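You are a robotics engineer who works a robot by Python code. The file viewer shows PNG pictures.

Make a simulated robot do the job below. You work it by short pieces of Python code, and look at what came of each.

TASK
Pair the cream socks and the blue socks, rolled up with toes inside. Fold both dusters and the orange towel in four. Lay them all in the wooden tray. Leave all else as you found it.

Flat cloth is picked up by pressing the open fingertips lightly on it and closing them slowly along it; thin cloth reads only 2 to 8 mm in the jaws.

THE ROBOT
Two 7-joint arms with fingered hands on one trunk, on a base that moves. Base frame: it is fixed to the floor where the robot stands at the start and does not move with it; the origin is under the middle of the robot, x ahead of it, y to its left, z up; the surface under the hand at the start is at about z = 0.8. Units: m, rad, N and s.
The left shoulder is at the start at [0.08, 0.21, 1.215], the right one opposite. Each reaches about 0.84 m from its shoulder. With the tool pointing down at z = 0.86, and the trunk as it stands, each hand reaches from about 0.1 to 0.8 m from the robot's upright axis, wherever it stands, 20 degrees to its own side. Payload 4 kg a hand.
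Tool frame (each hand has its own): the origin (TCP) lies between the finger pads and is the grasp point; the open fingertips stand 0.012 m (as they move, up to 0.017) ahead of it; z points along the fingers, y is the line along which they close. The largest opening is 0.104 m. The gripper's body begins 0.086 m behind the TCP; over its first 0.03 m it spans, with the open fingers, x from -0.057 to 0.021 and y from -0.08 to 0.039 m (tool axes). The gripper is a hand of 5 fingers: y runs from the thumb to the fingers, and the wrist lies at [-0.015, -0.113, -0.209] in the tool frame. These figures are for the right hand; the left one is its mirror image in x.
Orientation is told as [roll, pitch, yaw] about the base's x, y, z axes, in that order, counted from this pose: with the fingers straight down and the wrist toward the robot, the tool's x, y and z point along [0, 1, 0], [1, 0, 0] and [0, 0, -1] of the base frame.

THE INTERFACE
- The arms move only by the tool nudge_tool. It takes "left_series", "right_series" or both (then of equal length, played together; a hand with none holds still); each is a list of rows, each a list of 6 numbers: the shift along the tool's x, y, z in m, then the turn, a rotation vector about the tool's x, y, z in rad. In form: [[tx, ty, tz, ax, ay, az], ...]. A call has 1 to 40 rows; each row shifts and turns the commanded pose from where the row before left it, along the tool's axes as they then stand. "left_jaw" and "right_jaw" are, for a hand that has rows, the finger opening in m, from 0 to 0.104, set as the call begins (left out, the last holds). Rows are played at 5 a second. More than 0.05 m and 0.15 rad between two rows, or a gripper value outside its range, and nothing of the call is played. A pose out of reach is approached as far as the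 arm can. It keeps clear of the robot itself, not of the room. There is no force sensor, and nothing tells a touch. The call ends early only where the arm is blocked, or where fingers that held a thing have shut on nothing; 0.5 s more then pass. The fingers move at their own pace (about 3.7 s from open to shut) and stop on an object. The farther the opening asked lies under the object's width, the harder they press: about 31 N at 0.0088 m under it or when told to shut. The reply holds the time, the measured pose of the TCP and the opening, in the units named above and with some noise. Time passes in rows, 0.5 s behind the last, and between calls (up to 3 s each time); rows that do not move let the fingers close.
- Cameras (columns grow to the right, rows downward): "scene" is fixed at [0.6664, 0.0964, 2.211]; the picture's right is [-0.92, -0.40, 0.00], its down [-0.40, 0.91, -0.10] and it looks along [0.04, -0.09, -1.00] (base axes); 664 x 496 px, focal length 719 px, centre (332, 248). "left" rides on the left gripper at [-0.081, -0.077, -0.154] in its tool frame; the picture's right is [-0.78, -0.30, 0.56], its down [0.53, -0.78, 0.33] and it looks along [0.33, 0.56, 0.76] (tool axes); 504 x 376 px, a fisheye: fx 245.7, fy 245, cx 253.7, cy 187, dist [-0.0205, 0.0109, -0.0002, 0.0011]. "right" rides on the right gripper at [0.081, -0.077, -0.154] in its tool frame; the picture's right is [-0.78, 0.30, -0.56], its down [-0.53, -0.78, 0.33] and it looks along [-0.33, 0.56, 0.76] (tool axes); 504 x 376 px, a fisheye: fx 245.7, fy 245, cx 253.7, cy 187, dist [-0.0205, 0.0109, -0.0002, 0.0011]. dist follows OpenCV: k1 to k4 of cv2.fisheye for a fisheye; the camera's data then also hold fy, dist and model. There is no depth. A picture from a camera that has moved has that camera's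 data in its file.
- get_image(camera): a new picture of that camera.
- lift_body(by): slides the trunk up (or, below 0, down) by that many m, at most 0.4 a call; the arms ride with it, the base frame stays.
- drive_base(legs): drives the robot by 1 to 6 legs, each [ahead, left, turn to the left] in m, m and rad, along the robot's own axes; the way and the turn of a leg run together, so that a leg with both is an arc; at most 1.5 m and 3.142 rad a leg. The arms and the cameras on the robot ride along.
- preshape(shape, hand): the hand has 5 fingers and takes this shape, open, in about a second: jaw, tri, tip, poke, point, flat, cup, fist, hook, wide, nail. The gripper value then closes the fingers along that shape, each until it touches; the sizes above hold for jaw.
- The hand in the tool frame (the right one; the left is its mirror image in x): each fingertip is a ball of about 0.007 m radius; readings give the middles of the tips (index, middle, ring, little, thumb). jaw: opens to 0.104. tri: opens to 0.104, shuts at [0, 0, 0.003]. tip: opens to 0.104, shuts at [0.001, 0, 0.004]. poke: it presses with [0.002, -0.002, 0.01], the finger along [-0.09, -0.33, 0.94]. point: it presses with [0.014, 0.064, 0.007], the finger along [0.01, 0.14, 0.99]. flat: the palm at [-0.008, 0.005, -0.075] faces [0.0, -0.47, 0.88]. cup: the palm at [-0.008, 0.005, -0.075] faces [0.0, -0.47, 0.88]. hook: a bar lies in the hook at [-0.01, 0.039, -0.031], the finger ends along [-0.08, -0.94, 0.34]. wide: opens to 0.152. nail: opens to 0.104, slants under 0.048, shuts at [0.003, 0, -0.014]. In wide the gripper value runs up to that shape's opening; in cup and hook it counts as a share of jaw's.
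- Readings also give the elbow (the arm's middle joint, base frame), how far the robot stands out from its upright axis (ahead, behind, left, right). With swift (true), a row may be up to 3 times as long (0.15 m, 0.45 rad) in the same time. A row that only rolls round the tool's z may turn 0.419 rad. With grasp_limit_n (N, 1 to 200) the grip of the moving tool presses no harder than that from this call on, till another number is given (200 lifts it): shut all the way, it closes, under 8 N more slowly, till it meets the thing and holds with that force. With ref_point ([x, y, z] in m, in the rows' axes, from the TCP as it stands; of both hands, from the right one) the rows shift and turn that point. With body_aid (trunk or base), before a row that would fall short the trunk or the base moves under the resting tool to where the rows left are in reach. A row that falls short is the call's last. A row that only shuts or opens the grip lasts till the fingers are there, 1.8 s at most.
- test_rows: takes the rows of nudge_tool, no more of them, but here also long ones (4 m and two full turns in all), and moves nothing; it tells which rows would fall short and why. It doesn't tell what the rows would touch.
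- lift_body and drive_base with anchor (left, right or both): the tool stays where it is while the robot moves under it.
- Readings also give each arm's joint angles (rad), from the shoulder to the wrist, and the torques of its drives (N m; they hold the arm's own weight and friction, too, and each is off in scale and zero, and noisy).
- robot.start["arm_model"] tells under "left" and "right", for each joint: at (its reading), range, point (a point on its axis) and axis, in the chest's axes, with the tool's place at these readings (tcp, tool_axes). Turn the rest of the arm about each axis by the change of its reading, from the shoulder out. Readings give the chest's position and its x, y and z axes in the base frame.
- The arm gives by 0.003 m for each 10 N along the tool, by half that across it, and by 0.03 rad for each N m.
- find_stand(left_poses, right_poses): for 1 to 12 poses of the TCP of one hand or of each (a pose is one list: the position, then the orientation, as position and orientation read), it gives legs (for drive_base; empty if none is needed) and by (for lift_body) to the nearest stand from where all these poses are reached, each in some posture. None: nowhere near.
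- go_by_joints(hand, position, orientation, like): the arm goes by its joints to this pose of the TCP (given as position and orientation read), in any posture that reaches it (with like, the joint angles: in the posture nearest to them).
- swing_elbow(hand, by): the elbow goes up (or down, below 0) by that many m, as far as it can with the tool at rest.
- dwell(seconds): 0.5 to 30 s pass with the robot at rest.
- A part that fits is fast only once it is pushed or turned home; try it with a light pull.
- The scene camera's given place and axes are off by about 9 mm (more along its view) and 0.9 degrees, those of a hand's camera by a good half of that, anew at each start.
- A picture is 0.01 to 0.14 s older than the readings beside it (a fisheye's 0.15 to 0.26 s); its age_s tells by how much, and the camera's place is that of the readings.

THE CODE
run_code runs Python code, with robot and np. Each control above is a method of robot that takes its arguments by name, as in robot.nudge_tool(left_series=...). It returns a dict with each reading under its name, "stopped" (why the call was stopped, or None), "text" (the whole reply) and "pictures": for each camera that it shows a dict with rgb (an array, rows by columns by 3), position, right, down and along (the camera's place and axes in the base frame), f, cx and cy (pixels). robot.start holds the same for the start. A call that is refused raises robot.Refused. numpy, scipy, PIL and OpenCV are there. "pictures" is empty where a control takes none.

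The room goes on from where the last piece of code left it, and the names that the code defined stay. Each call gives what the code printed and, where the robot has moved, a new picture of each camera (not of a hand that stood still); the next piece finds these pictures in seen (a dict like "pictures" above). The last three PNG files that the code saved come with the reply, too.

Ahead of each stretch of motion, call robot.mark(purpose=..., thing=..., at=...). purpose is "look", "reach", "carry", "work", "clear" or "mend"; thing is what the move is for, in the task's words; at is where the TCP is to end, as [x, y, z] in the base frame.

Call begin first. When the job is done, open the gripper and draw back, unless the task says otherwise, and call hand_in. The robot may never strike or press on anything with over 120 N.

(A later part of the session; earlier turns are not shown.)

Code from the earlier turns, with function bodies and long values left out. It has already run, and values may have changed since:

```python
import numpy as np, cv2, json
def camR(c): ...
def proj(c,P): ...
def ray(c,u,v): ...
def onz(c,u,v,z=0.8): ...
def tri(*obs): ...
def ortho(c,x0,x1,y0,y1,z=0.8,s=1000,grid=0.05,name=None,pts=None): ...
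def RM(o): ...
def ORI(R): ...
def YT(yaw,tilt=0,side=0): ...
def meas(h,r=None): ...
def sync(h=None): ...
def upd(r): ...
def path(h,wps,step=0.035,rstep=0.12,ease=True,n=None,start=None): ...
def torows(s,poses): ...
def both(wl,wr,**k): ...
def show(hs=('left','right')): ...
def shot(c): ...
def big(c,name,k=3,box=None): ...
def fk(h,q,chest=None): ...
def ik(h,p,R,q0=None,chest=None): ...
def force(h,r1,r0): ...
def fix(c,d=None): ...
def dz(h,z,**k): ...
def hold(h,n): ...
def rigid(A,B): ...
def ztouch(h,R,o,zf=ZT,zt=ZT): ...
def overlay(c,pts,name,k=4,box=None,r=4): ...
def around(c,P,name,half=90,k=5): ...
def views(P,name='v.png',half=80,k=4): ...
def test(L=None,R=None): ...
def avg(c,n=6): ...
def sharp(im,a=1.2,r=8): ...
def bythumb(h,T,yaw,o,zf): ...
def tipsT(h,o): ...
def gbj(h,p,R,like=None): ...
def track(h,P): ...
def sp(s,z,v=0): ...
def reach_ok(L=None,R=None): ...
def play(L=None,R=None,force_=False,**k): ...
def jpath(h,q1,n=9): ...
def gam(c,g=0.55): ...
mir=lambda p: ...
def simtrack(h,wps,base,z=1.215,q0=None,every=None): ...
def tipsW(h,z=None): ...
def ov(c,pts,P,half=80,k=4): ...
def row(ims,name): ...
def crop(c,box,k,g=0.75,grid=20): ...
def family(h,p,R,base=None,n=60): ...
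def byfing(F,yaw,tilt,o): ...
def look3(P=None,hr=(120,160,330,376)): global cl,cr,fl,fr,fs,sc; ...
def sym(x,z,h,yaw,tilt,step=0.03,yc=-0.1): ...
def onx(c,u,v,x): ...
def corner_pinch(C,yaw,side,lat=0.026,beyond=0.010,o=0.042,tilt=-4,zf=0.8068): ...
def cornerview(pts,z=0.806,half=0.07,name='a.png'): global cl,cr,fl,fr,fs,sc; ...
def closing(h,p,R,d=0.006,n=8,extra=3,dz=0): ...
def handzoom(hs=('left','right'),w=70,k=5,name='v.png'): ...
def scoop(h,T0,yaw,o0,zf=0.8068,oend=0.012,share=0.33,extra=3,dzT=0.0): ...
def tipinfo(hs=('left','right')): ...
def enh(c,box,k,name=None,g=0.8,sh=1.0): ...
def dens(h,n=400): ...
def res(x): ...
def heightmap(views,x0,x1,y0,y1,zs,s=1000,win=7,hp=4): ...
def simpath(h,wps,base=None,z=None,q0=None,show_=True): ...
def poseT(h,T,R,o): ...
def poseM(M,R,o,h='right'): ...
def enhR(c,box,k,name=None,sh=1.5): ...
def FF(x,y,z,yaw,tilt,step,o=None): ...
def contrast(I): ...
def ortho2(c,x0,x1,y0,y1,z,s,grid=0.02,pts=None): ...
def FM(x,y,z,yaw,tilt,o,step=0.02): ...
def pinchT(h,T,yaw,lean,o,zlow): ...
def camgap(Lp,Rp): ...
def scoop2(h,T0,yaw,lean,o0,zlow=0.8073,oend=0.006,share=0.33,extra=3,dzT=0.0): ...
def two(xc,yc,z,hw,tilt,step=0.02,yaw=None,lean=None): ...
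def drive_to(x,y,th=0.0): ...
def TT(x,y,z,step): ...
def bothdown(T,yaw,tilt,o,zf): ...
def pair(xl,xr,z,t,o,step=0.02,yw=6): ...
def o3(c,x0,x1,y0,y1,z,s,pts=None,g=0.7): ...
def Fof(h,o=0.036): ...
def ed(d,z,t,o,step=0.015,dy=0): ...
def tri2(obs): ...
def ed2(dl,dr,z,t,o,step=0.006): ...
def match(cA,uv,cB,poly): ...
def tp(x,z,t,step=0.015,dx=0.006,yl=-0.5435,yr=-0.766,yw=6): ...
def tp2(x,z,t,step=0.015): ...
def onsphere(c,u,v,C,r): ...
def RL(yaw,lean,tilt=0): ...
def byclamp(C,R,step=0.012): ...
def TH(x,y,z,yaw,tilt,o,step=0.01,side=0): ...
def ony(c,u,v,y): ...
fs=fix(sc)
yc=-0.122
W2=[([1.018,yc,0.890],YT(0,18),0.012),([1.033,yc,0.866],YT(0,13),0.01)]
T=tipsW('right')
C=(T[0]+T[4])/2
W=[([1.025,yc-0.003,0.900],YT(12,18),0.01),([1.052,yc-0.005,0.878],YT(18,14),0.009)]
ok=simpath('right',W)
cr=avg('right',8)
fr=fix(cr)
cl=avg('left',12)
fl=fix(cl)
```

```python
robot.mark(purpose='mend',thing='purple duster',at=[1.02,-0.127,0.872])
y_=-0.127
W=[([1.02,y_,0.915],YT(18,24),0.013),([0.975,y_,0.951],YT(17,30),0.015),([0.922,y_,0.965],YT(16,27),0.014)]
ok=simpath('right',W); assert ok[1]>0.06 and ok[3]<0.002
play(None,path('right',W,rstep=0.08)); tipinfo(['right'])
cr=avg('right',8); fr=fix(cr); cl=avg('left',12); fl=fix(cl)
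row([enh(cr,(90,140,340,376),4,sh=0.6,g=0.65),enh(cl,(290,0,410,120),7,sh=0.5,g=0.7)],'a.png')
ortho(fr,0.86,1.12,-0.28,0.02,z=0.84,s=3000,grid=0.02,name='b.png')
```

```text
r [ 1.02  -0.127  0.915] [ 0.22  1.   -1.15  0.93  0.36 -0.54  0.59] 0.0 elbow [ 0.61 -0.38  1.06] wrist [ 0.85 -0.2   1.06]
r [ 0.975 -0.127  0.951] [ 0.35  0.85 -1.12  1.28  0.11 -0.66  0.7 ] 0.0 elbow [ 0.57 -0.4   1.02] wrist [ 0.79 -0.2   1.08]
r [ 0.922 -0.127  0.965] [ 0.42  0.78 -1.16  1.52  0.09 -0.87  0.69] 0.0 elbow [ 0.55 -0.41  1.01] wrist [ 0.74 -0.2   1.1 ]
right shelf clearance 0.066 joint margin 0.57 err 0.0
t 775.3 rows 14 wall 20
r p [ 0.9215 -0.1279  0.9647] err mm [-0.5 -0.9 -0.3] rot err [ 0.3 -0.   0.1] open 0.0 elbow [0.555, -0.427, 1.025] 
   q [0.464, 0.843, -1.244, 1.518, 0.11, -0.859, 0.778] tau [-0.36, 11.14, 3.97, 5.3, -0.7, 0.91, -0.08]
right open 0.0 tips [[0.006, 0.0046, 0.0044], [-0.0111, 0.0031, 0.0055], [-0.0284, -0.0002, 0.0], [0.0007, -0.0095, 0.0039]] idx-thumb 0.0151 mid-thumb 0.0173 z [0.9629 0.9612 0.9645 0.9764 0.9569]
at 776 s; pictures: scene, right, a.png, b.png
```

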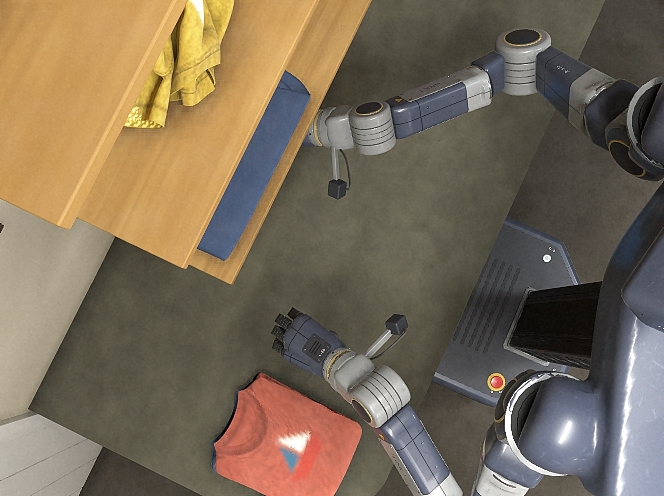

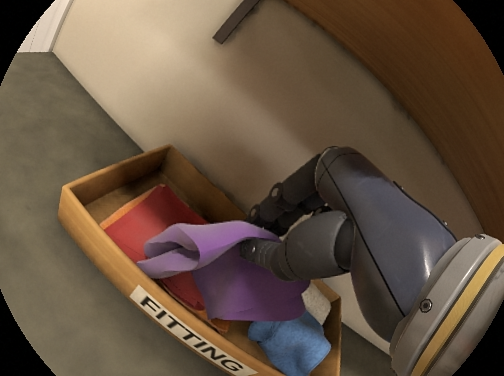

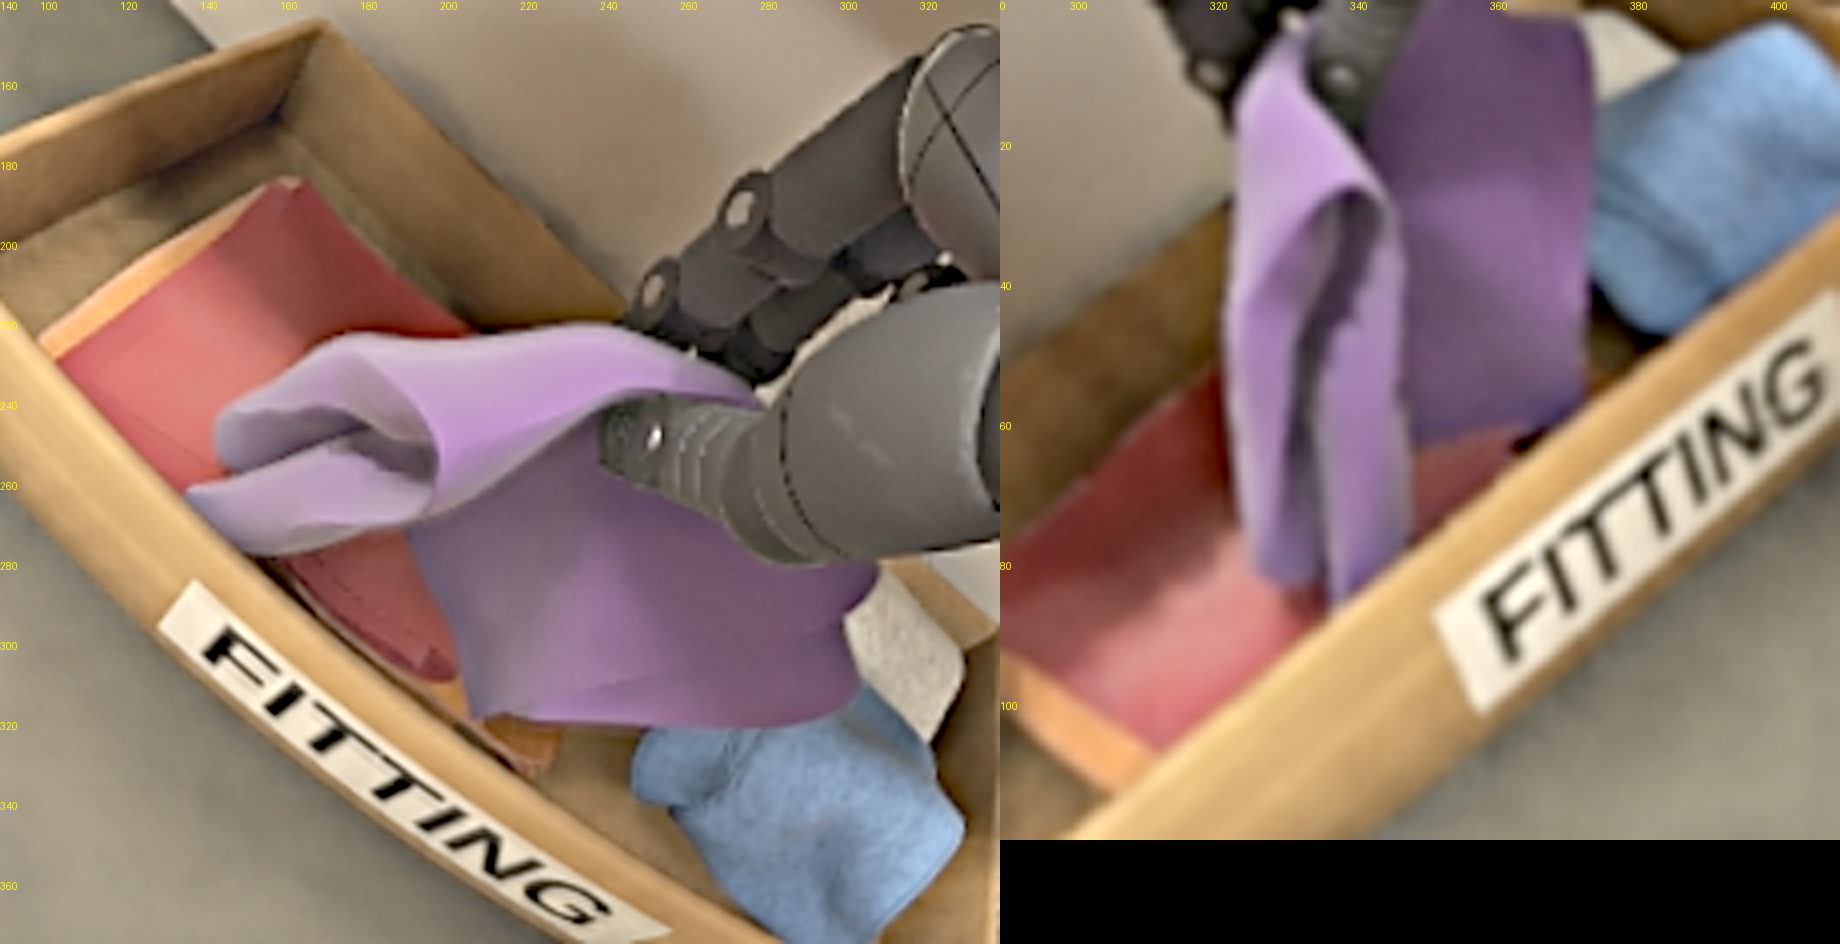

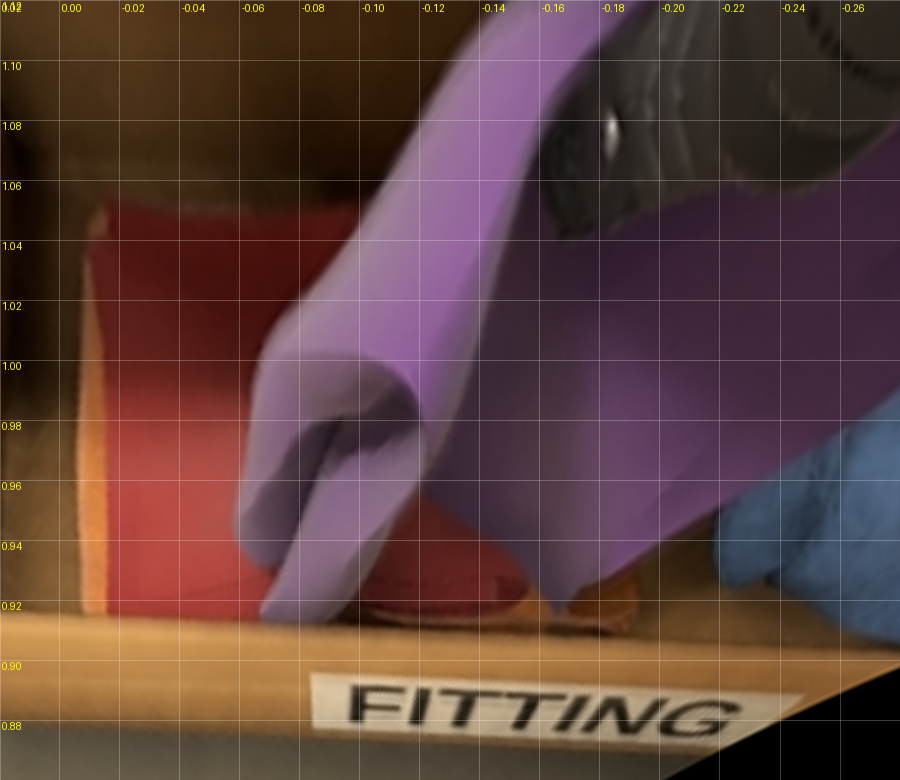

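```python
robot.mark(purpose='carry',thing='purple duster',at=[1.02,-0.127,0.87])
W=[([0.935,y_,0.950],YT(16,26),0.009),([0.965,y_,0.927],YT(17,24),0.012),([0.997,y_,0.898],YT(18,18),0.012),([1.02,y_,0.870],YT(18,10),0.009)]
ok=simpath('right',W,show_=False); assert ok[1]>0.06 and ok[3]<0.002
play(None,path('right',W,rstep=0.08)); tipinfo(['right'])
cr=avg('right',8); fr=fix(cr); cl=avg('left',12); fl=fix(cl)
row([enh(cr,(90,140,340,376),4,sh=0.6,g=0.65),enh(cl,(280,10,400,130),7,sh=0.5,g=0.7)],'a.png')
o3(fr,0.88,1.12,-0.26,0.02,0.845,3000).save('b.png')
```

```text
right shelf clearance 0.068 joint margin 0.6 err 0.0
t 779.2 rows 15 wall 21
r p [ 1.0201 -0.1275  0.8698] err mm [ 0.1 -0.5 -0.2] rot err [ 0. -0. -0.] open 0.0 elbow [0.632, -0.353, 1.094] 
   q [0.086, 1.126, -1.21, 0.637, 0.761, -0.618, 0.363] tau [-0.41, 16.99, 2.88, 4.57, -0.14, 1.05, -0.12]
right open 0.0 tips [[0.006, 0.0046, 0.0044], [-0.0111, 0.0031, 0.0055], [-0.0284, -0.0002, 0.0], [0.0007, -0.0095, 0.0039]] idx-thumb 0.0151 mid-thumb 0.0173 z [0.8663 0.8649 0.8698 0.8823 0.8643]
at 779 s; pictures: scene, right, a.png, b.png
```

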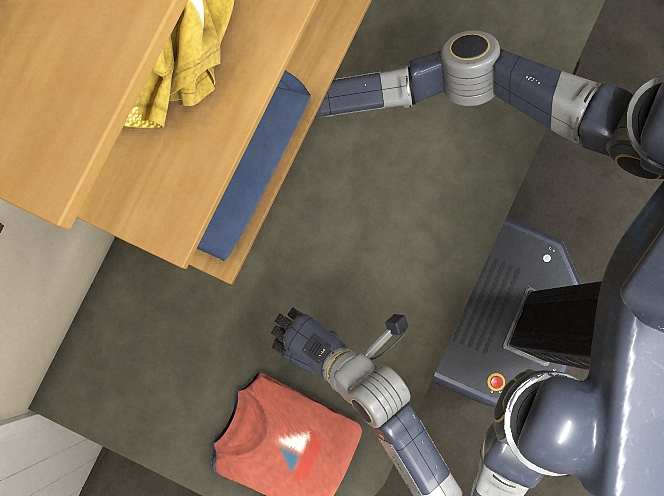

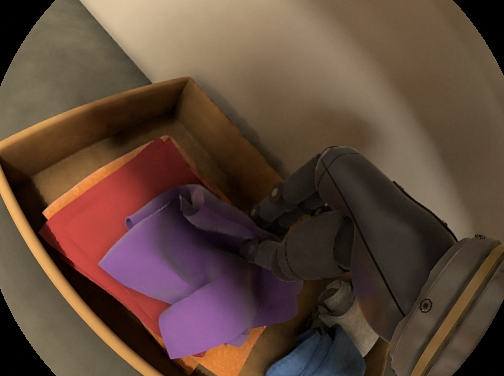

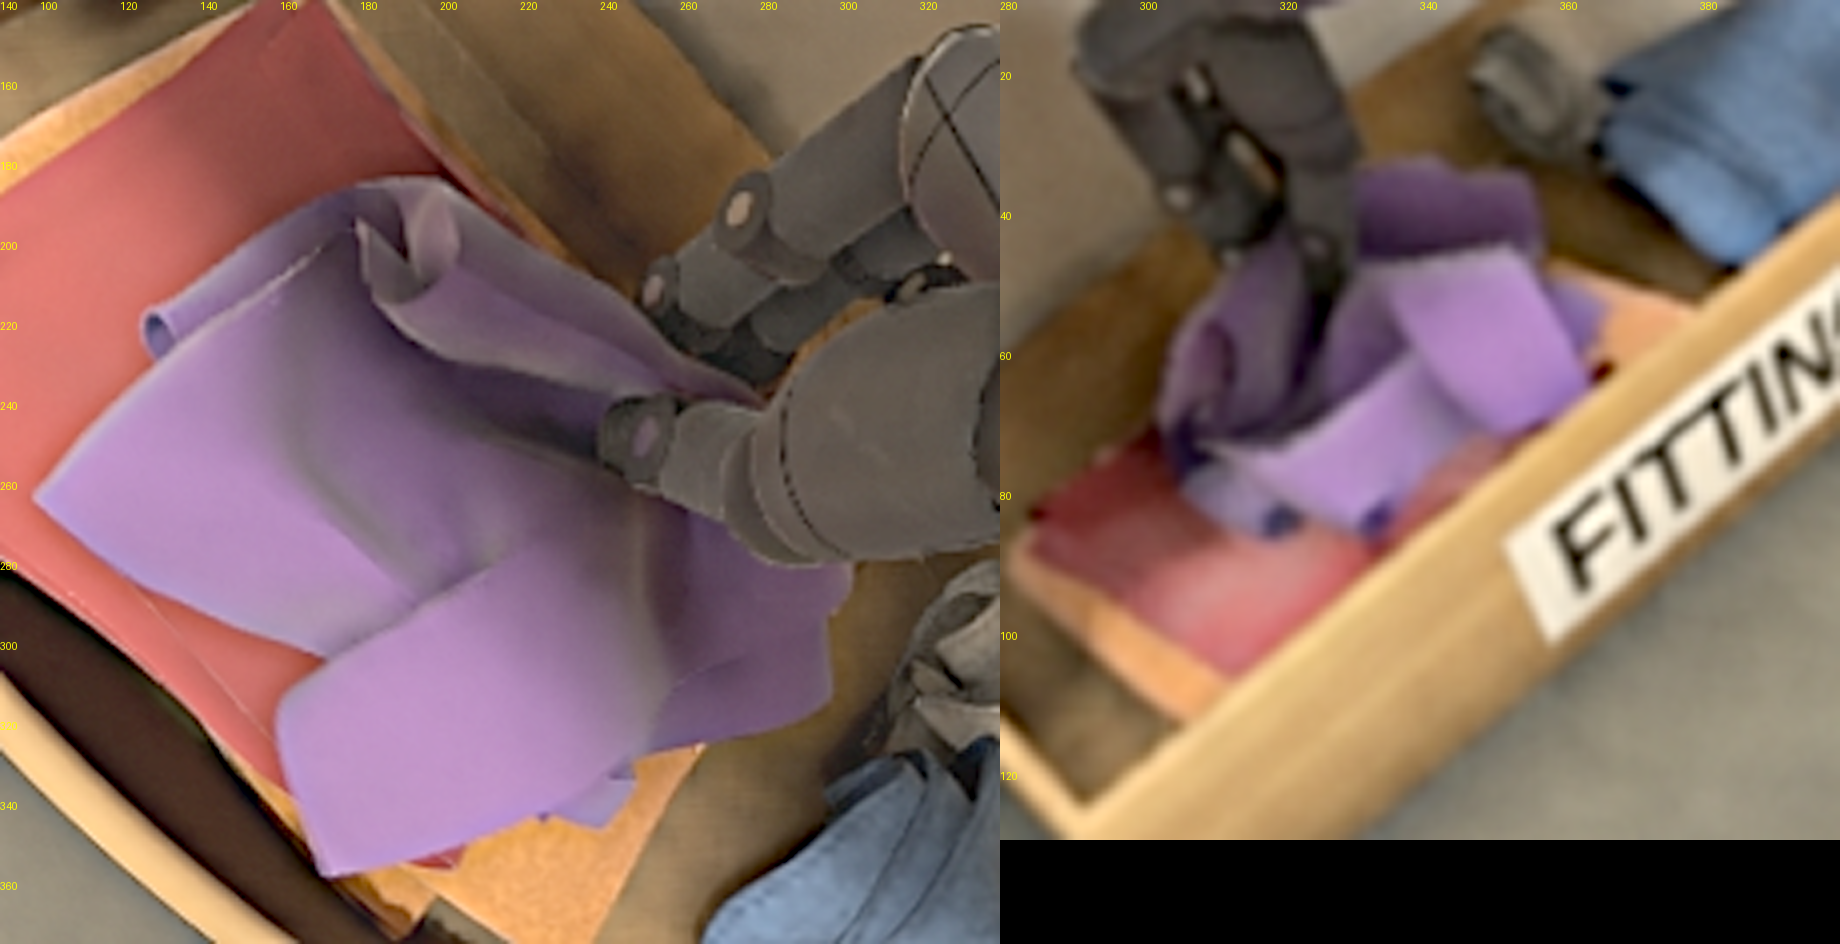

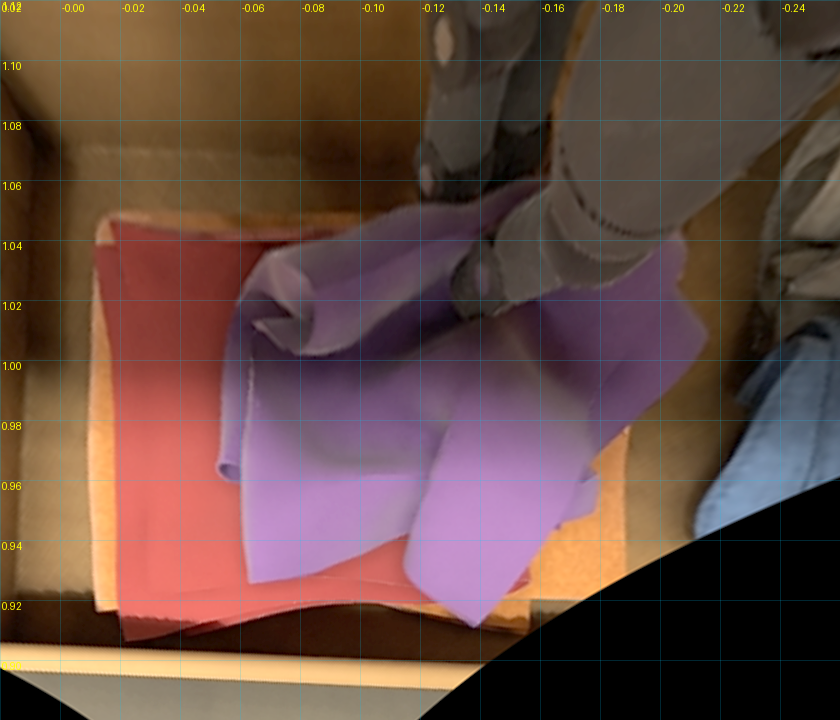

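```python
W=[([1.036,-0.131,0.876],YT(36,10),0.005)]
ok=simpath('right',W); assert ok[1]>0.06 and ok[3]<0.002
play(None,path('right',W,rstep=0.07)); tipinfo(['right'])
cr=avg('right',8); fr=fix(cr); cl=avg('left',12); fl=fix(cl)
row([enh(cr,(90,140,340,376),4,sh=0.6,g=0.65),enh(cl,(280,10,400,130),7,sh=0.5,g=0.7)],'a.png')
o3(fr,0.88,1.12,-0.26,0.02,0.845,3000).save('b.png')
```

```text
r [ 1.036 -0.131  0.876] [-0.01  1.18 -0.94  0.31  1.31 -0.64 -0.61] 0.0 elbow [ 0.64 -0.32  1.11] wrist [ 0.92 -0.23  1.06]
right shelf clearance 0.057 joint margin 0.28 err 0.0
Traceback (most recent call last):
  File "code295", line 2, in <module>
    ok=simpath('right',W); assert ok[1]>0.06 and ok[3]<0.002
                                  ^^^^^^^^^^^^^^^^^^^^^^^^^^
AssertionError
at 779 s; pictures: none, as the robot has not moved
```

```python
W=[([1.036,-0.131,0.875],YT(31,15),0.005)]
ok=simpath('right',W); assert ok[1]>0.06 and ok[3]<0.002
play(None,path('right',W,rstep=0.07)); tipinfo(['right'])
cr=avg('right',8); fr=fix(cr); cl=avg('left',12); fl=fix(cl)
row([enh(cr,(90,140,340,376),4,sh=0.6,g=0.65),enh(cl,(280,10,400,130),7,sh=0.5,g=0.7)],'a.png')
o3(fr,0.88,1.12,-0.26,0.02,0.845,3000).save('b.png')
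```

```text
r [ 1.036 -0.131  0.875] [ 0.08  1.11 -1.06  0.51  1.2  -0.51 -0.36] 0.0 elbow [ 0.63 -0.35  1.09] wrist [ 0.9  -0.23  1.05]
right shelf clearance 0.069 joint margin 0.47 err 0.0
t 781.6 rows 6 wall 12
r p [ 1.0354 -0.1321  0.875 ] err mm [-0.6 -1.1  0. ] rot err [-0.  -0.2 -0.1] open 0.0 elbow [0.629, -0.354, 1.089] 
   q [0.096, 1.114, -1.082, 0.524, 1.194, -0.506, -0.33] tau [-0.48, 18.07, 2.68, 4.27, 0.23, 1.2, -0.08]
right open 0.0 tips [[0.006, 0.0046, 0.0044], [-0.0111, 0.0031, 0.0055], [-0.0284, -0.0002, 0.0], [0.0007, -0.0095, 0.0039]] idx-thumb 0.0151 mid-thumb 0.0173 z [0.8719 0.8705 0.875  0.8875 0.8688]
at 782 s; pictures: scene, right, a.png, b.png
```

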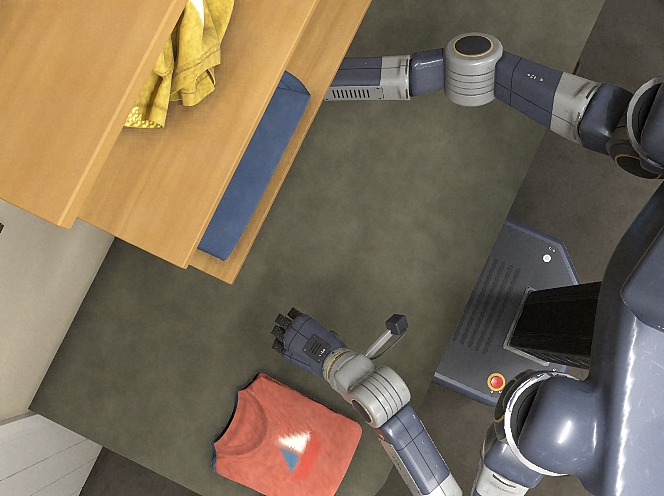

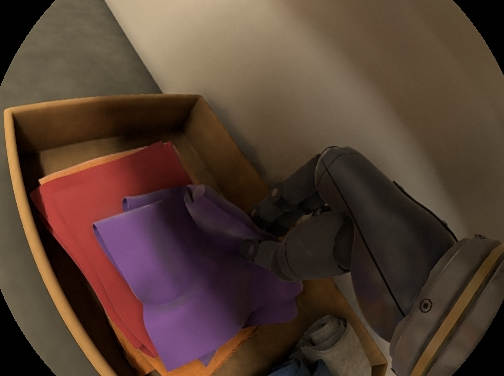

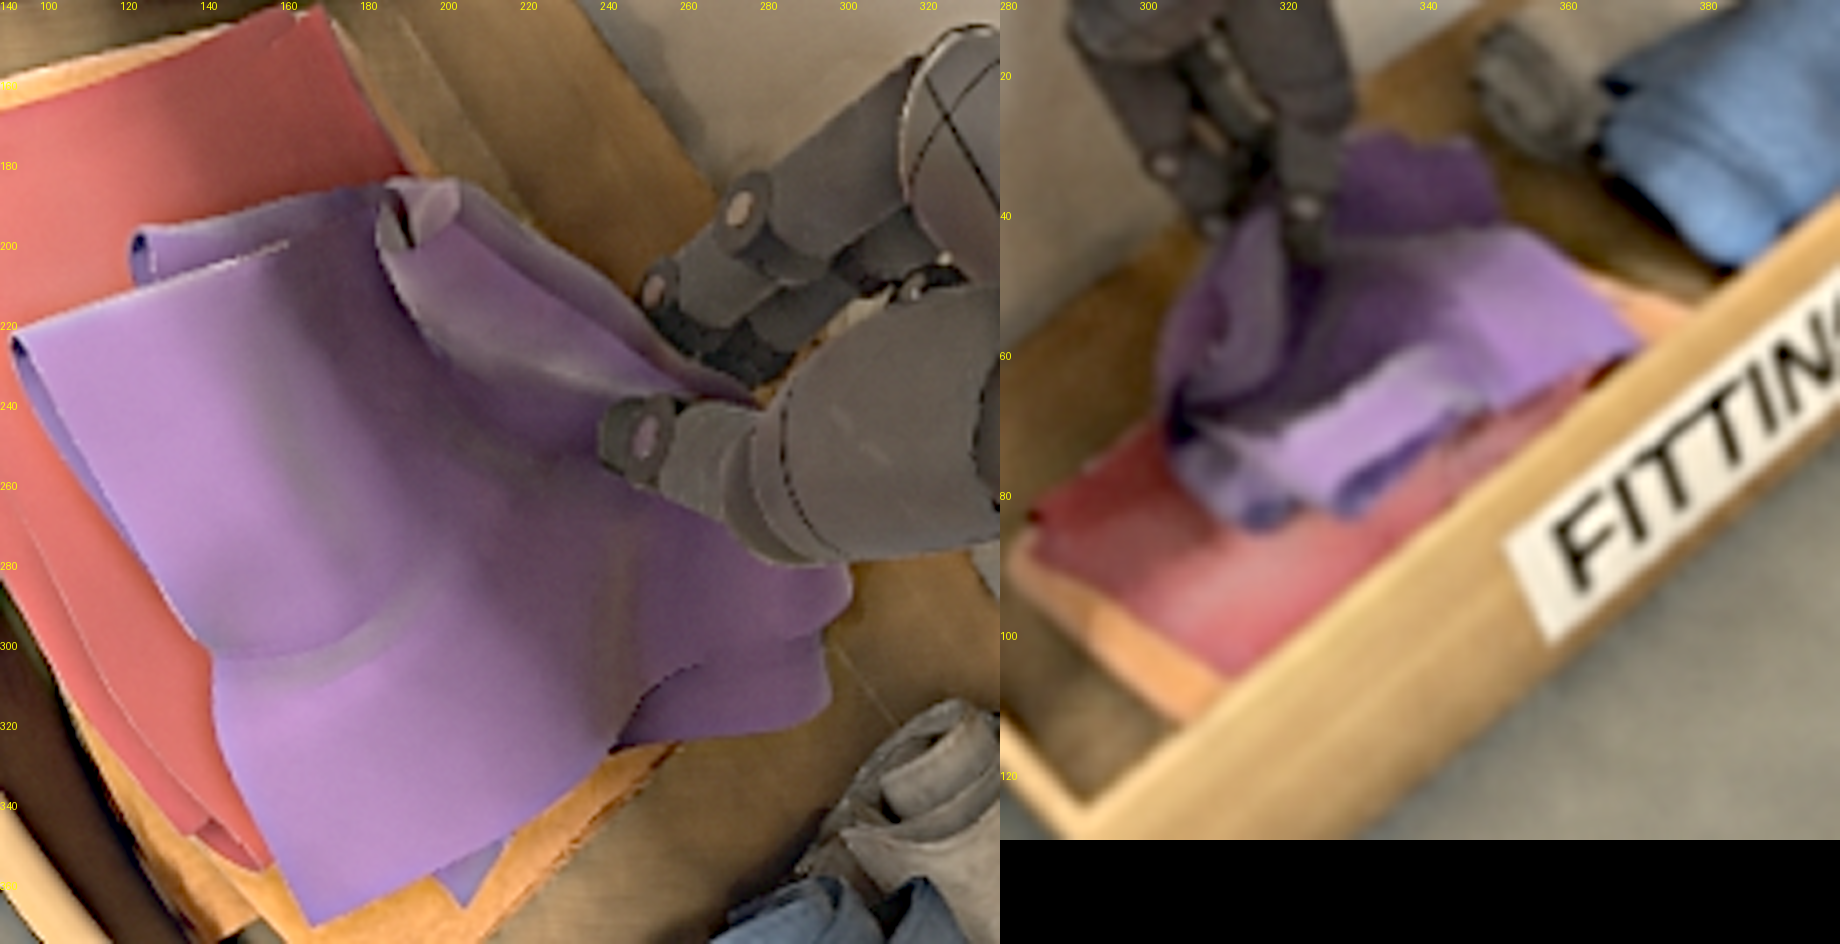

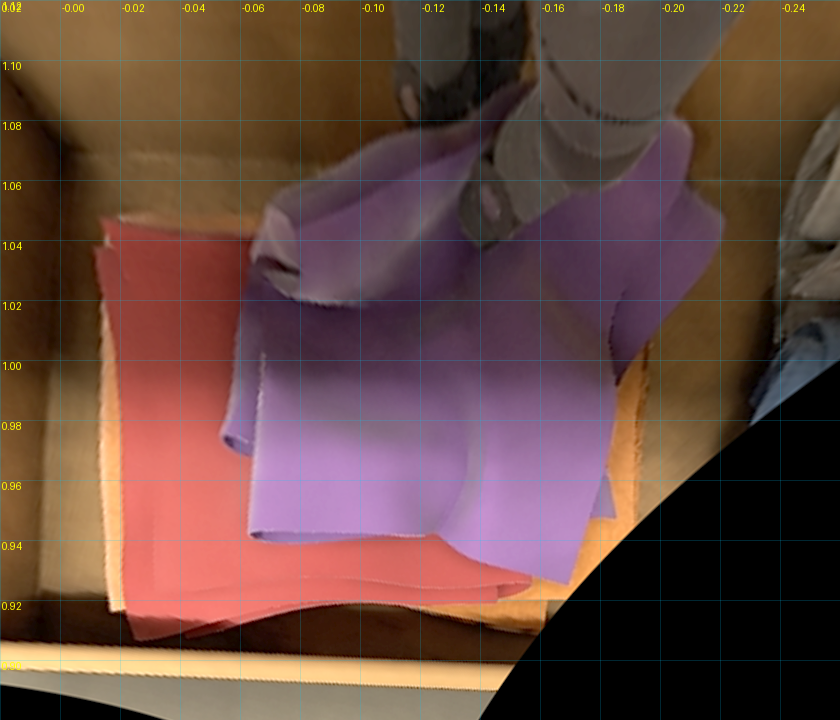

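```python
robot.mark(purpose='clear',thing='purple duster',at=[0.97,-0.15,0.92])
o=0.022
W=[([1.040,-0.130,0.875],YT(27,15),0.0012),([1.046,-0.130,0.897],YT(20,21),0.007),([1.035,-0.135,0.912],YT(14,25),0.01),([0.975,-0.15,0.925],YT(5,24),0.02)]
ok=simpath('right',W); assert ok[1]>0.058 and ok[3]<0.002
R=path('right',W,rstep=0.08)
print('max tip x',max((p+R_@np.array([x,o/2+0.009,z]))[0]+0.007 for p,R_ in R for x,z in((0.006,0.004),(-0.028,0),(-0.043,-0.013))))
play(None,R,rj=o)
cr=avg('right',8); fr=fix(cr); cl=avg('left',12); fl=fix(cl)
row([enh(cr,(70,110,320,346),4,sh=0.6,g=0.65),enh(cl,(280,10,400,130),7,sh=0.5,g=0.7)],'a.png')
o3(fr,0.88,1.12,-0.26,0.02,0.845,3000).save('b.png')
```

```text
r [ 1.04  -0.13   0.875] [ 0.07  1.12 -1.12  0.51  1.09 -0.48 -0.16] 0.0 elbow [ 0.63 -0.35  1.09] wrist [ 0.9  -0.22  1.05]
r [ 1.046 -0.13   0.897] [ 0.12  1.07 -1.12  0.68  0.65 -0.45  0.32] 0.0 elbow [ 0.62 -0.36  1.08] wrist [ 0.88 -0.21  1.05]
r [ 1.035 -0.135  0.912] [ 0.16  0.97 -1.02  0.86  0.23 -0.54  0.63] 0.0 elbow [ 0.6  -0.37  1.05] wrist [ 0.85 -0.2   1.05]
r [ 0.975 -0.15   0.925] [ 0.24  0.8  -1.    1.23 -0.05 -0.86  0.83] 0.0 elbow [ 0.57 -0.38  1.01] wrist [ 0.79 -0.18  1.07]
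right shelf clearance 0.071 joint margin 0.48 err 0.0
max tip x 1.0816833531862593
t 785.5 rows 14 wall 12
r p [ 0.9748 -0.1509  0.9248] err mm [-0.2 -0.9 -0.2] rot err [-0.2  0.1  0. ] open 0.0202 elbow [0.574, -0.392, 1.028] 
   q [0.29, 0.862, -1.114, 1.229, -0.014, -0.867, 0.906] tau [-0.04, 13.21, 3.02, 6.0, -0.86, 0.72, 0.07]
at 785 s; pictures: scene, right, a.png, b.png
```

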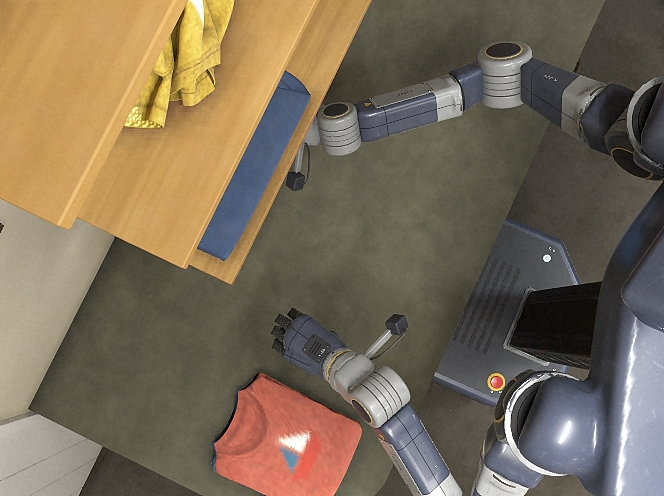

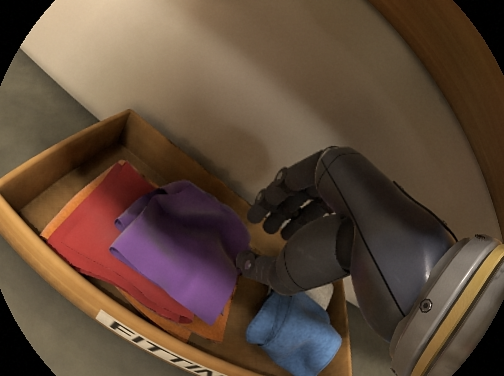

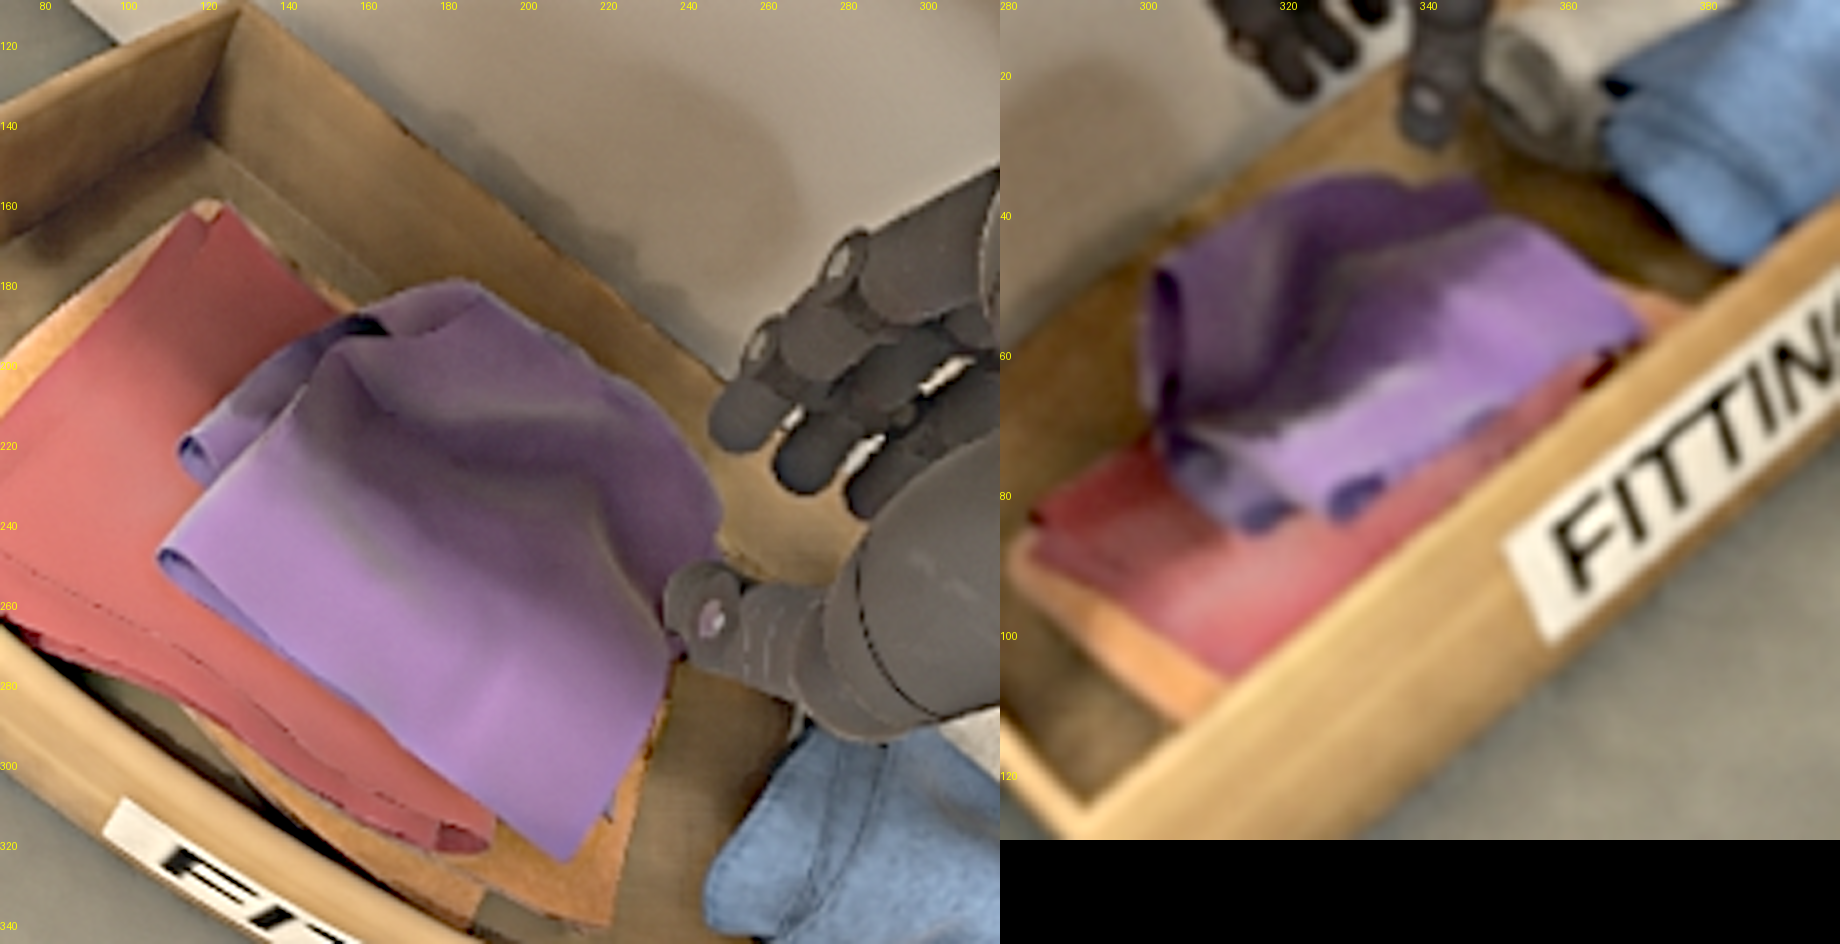

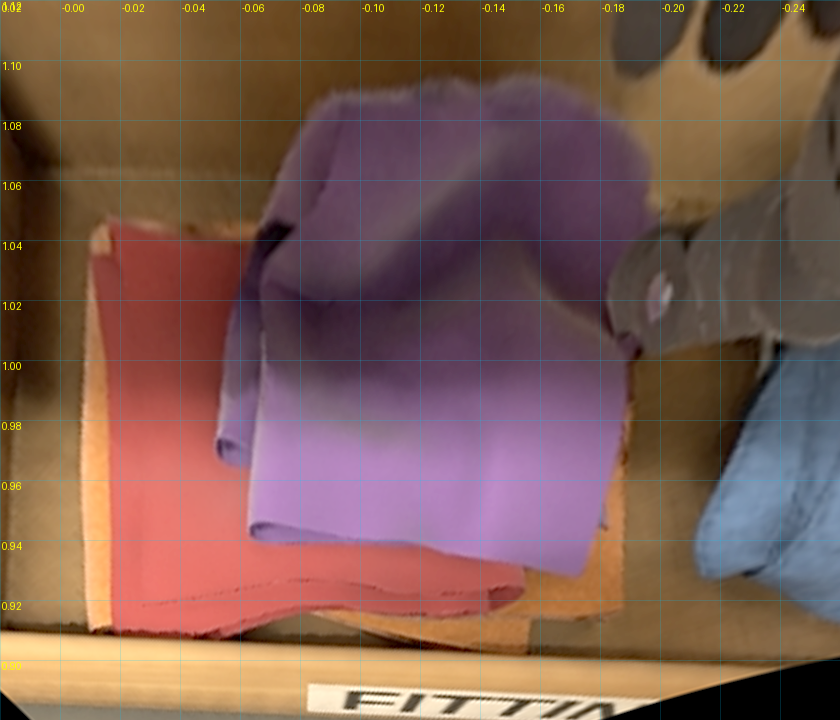

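```python
print('fold left',tri2([(fr,184,179),(fl,302,47)]))
print('valley left',tri2([(fr,152,195),(fl,303,70)]))
print('upper tube end',tri2([(fr,108,247),(fl,327,81)]),'lower',tri2([(fr,114,222),(fl,314,84)]))
print('upper corner',tri2([(fr,209,323),(fl,372,56)]))
poly=[(302,47),(308,42),(315,38),(322,35),(330,34),(338,35),(347,34)]
for uv in ((210,195),(230,210),(246,232)): print(uv,match(fr,uv,fl,poly))
print('ridge',match(fr,(216,240),fl,[(322,50),(330,45),(340,42),(352,40)]))
print('back wall top',[onz(fr,u,v,0.863).round(3) for u,v in((170,140),(215,177),(247,203))])
print('floor/back wall',[onz(fr,u,v,0.809).round(3) for u,v in((125,150),(160,180))])
```

```text
fold left (array([ 0.9992, -0.0825,  0.911 ]), [array([ 0.1, -0.9]), array([0.4, 0.1])])
valley left (array([ 1.0165, -0.0645,  0.8588]), [array([ 0. , -2.5]), array([1.3, 0.3])])
upper tube end (array([ 0.9324, -0.063 ,  0.8634]), [array([-0.1, -0.2]), array([0.1, 0. ])]) lower (array([ 0.9658, -0.0514,  0.8512]), [array([-0.3, -2.3]), array([1.1, 0.1])])
upper corner (array([ 0.9305, -0.1726,  0.8423]), [array([0.8, 0.8]), array([-0.4,  0.2])])
(210, 195) (array([ 1.0079, -0.1098,  0.9064]), [array([ 0., -0.]), array([0., 0.])])
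(230, 210) (array([ 1.0232, -0.1372,  0.8945]), [array([0., 0.]), array([-0., -0.])])
(246, 232) (array([ 1.0343, -0.1715,  0.8741]), [array([-0. , -0.1]), array([ 0., -0.])])
ridge (array([ 0.995 , -0.1402,  0.8769]), [array([0., 0.]), array([-0.,  0.])])
back wall top [array([ 1.111, -0.038,  0.863]), array([ 1.105, -0.115,  0.863]), array([ 1.1  , -0.17 ,  0.863])]
floor/back wall [array([1.103, 0.01 , 0.809]), array([ 1.098, -0.058,  0.809])]
at 785 s; pictures: none, as the robot has not moved
```

```python
robot.mark(purpose='work',thing='purple duster',at=[1.05,-0.094,0.865])
o=0.022; yf=-0.092
W=[FM(0.970,-0.122,0.921,2,24,o,0.016),FM(0.968,yf,0.898,0,22,o,0.014),FM(1.015,yf,0.892,0,20,o,0.011),FM(1.046,yf,0.880,0,17,o,0.009),FM(1.066,yf,0.864,0,14,o,0.007)]
ok=simpath('right',W); assert ok[1]>0.06 and ok[3]<0.002
play(None,path('right',W,rstep=0.08)); print(tipsW('right').round(3))
cr=avg('right',8); fr=fix(cr); cl=avg('left',12); fl=fix(cl)
row([enh(cr,(90,140,340,376),4,sh=0.6,g=0.65),enh(cl,(280,10,400,130),7,sh=0.5,g=0.7)],'a.png')
o3(fr,0.88,1.12,-0.26,0.02,0.845,3000).save('b.png')
```

```text
r [ 0.952 -0.123  0.917] [ 0.21  0.81 -1.12  1.26 -0.14 -0.97  1.03] 0.0 elbow [ 0.57 -0.37  1.02] wrist [ 0.76 -0.14  1.06]
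r [ 0.95  -0.092  0.895] [ 0.07  0.84 -1.1   1.14 -0.17 -1.01  1.13] 0.0 elbow [ 0.58 -0.34  1.02] wrist [ 0.77 -0.11  1.05]
r [ 0.997 -0.092  0.89 ] [-0.02  0.96 -1.05  0.87 -0.05 -0.88  1.09] 0.0 elbow [ 0.61 -0.32  1.05] wrist [ 0.82 -0.11  1.05]
r [ 1.028 -0.092  0.879] [-0.13  1.06 -1.    0.6   0.07 -0.75  1.02] 0.0 elbow [ 0.63 -0.3   1.07] wrist [ 0.86 -0.11  1.05]
r [ 1.048 -0.092  0.864] [-0.26  1.15 -0.95  0.28  0.19 -0.61  0.91] 0.0 elbow [ 0.63 -0.26  1.1 ] wrist [ 0.89 -0.11  1.04]
right shelf clearance 0.076 joint margin 0.24 err 0.0
t 790.3 rows 19 wall 17
r p [ 1.0469 -0.0934  0.8632] err mm [-0.7 -1.4 -0.3] rot err [-0.1  0.2  0.1] open 0.0202 elbow [0.631, -0.262, 1.098] 
   q [-0.244, 1.154, -0.93, 0.286, 0.175, -0.618, 0.904] tau [-0.06, 18.09, 0.45, 4.47, -0.54, 0.69, 0.03]
[[ 1.066 -0.087  0.863]
 [ 1.066 -0.104  0.865]
 [ 1.066 -0.121  0.867]
 [ 1.064 -0.137  0.88 ]
 [ 1.03  -0.095  0.856]]
at 790 s; pictures: scene, right, a.png, b.png
```

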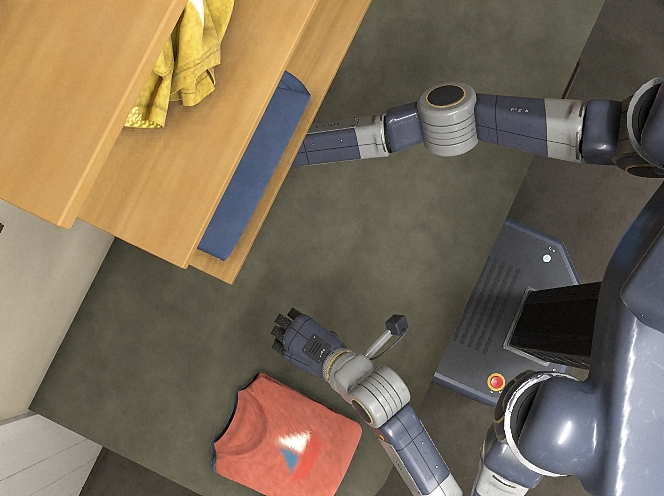

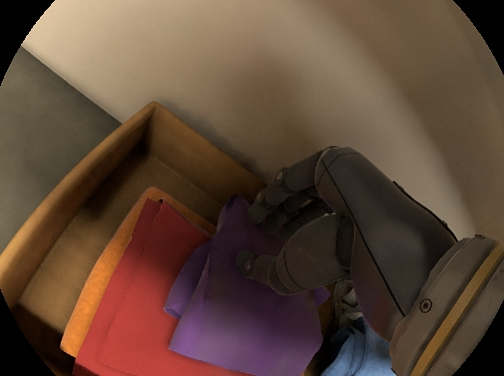

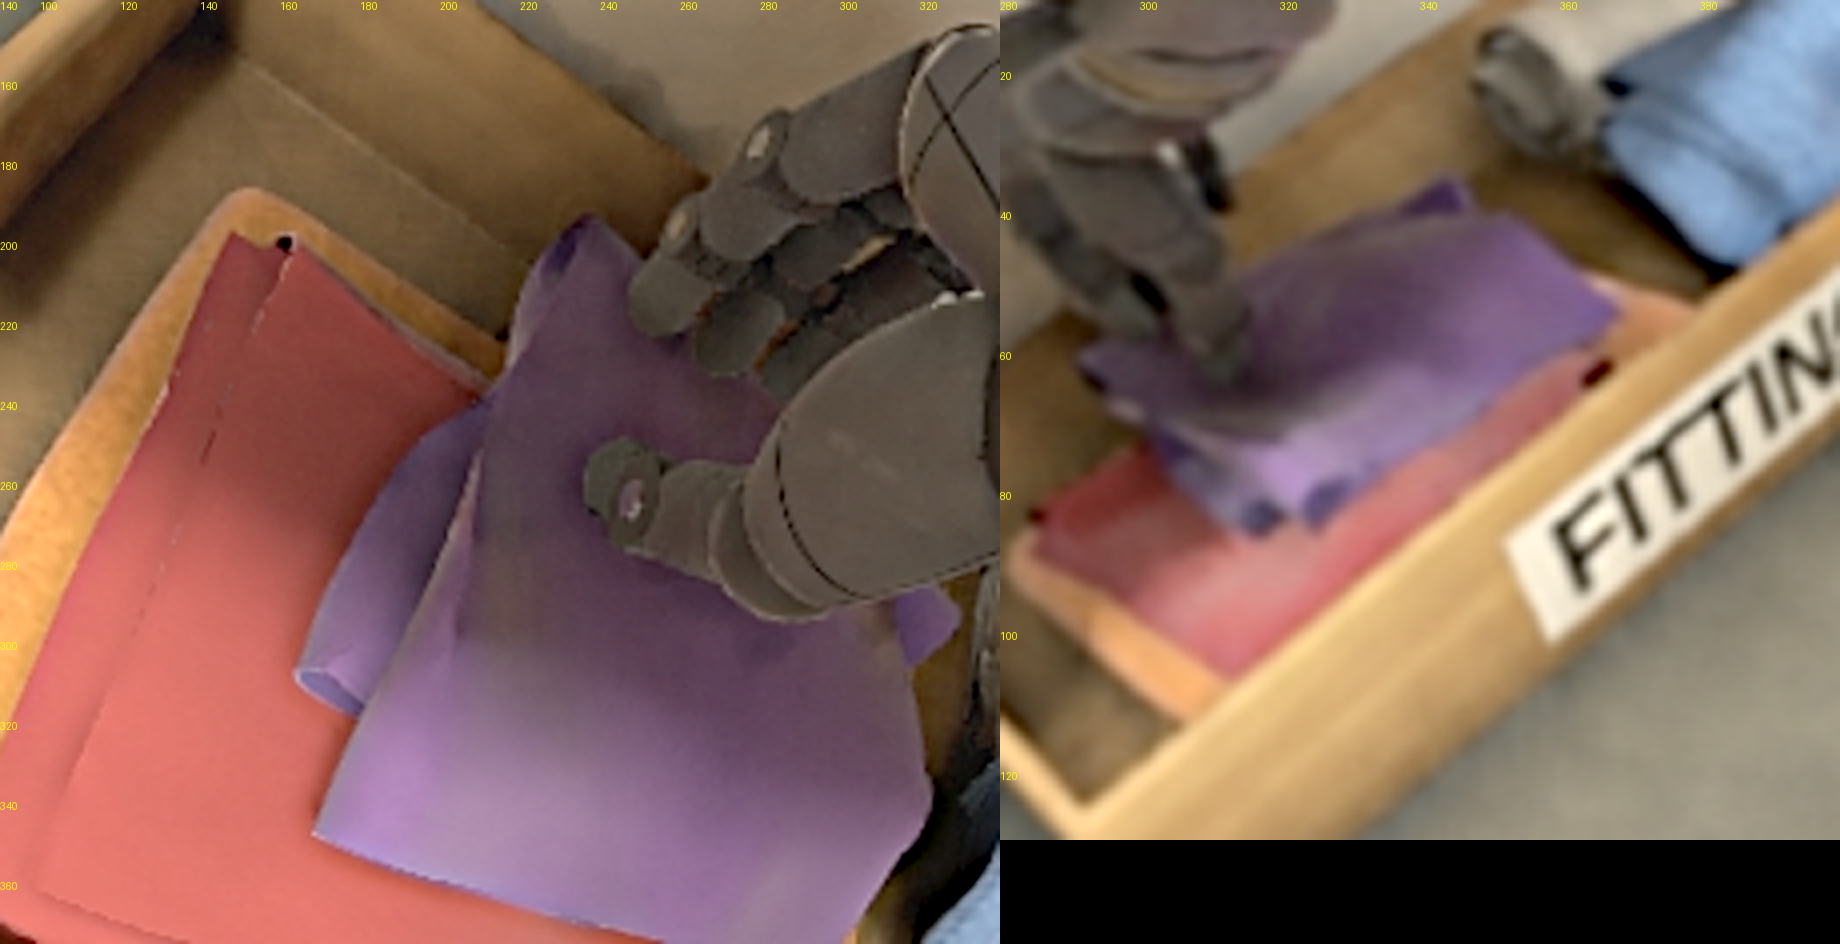

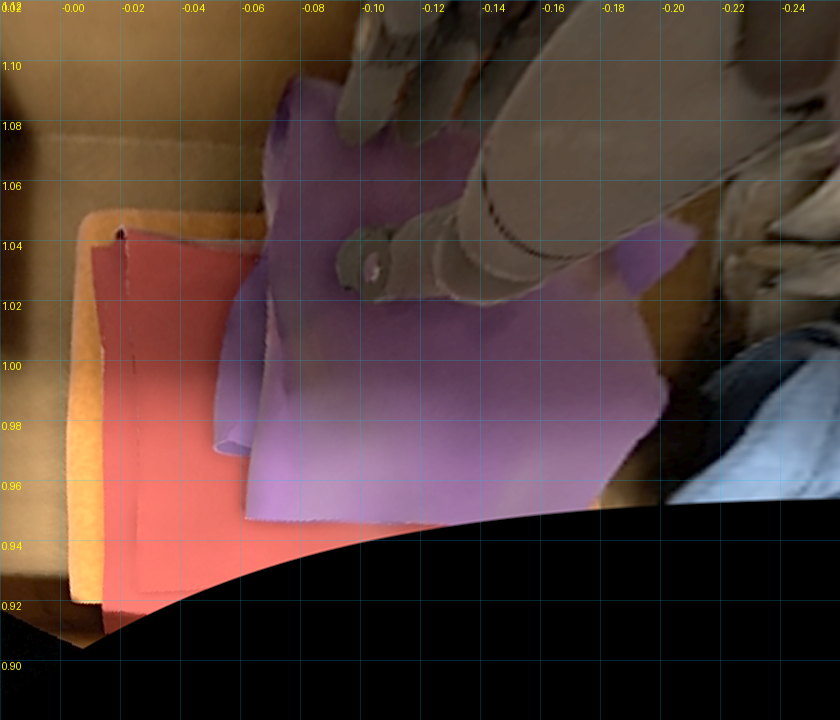

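```python
robot.mark(purpose='clear',thing='purple duster',at=[0.97,-0.19,0.93])
W=[FM(1.062,yf-0.003,0.888,0,18,o,0.01),FM(1.03,-0.14,0.915,2,23,o,0.018),FM(0.985,-0.20,0.932,4,24,o,0.02)]
ok=simpath('right',W,show_=False); assert ok[1]>0.06 and ok[3]<0.002
play(None,path('right',W,rstep=0.08))
cr=avg('right',8); fr=fix(cr); cl=avg('left',12); fl=fix(cl)
row([enh(cr,(50,90,300,326),4,sh=0.6,g=0.65),enh(cl,(280,10,400,130),7,sh=0.5,g=0.7)],'a.png')
o3(fr,0.88,1.12,-0.26,0.02,0.85,3000).save('b.png')
```

```text
right shelf clearance 0.07 joint margin 0.34 err 0.0
t 793.6 rows 12 wall 4
r p [ 0.9672 -0.2029  0.9287] err mm [ 0.2 -1.6  0.4] rot err [ 0.1 -0.2  0.1] open 0.0202 elbow [0.55, -0.421, 1.017] 
   q [0.452, 0.815, -1.129, 1.333, 0.035, -0.85, 0.806] tau [-0.37, 13.05, 3.64, 5.3, -0.65, 0.89, -0.01]
at 794 s; pictures: scene, right, a.png, b.png
```

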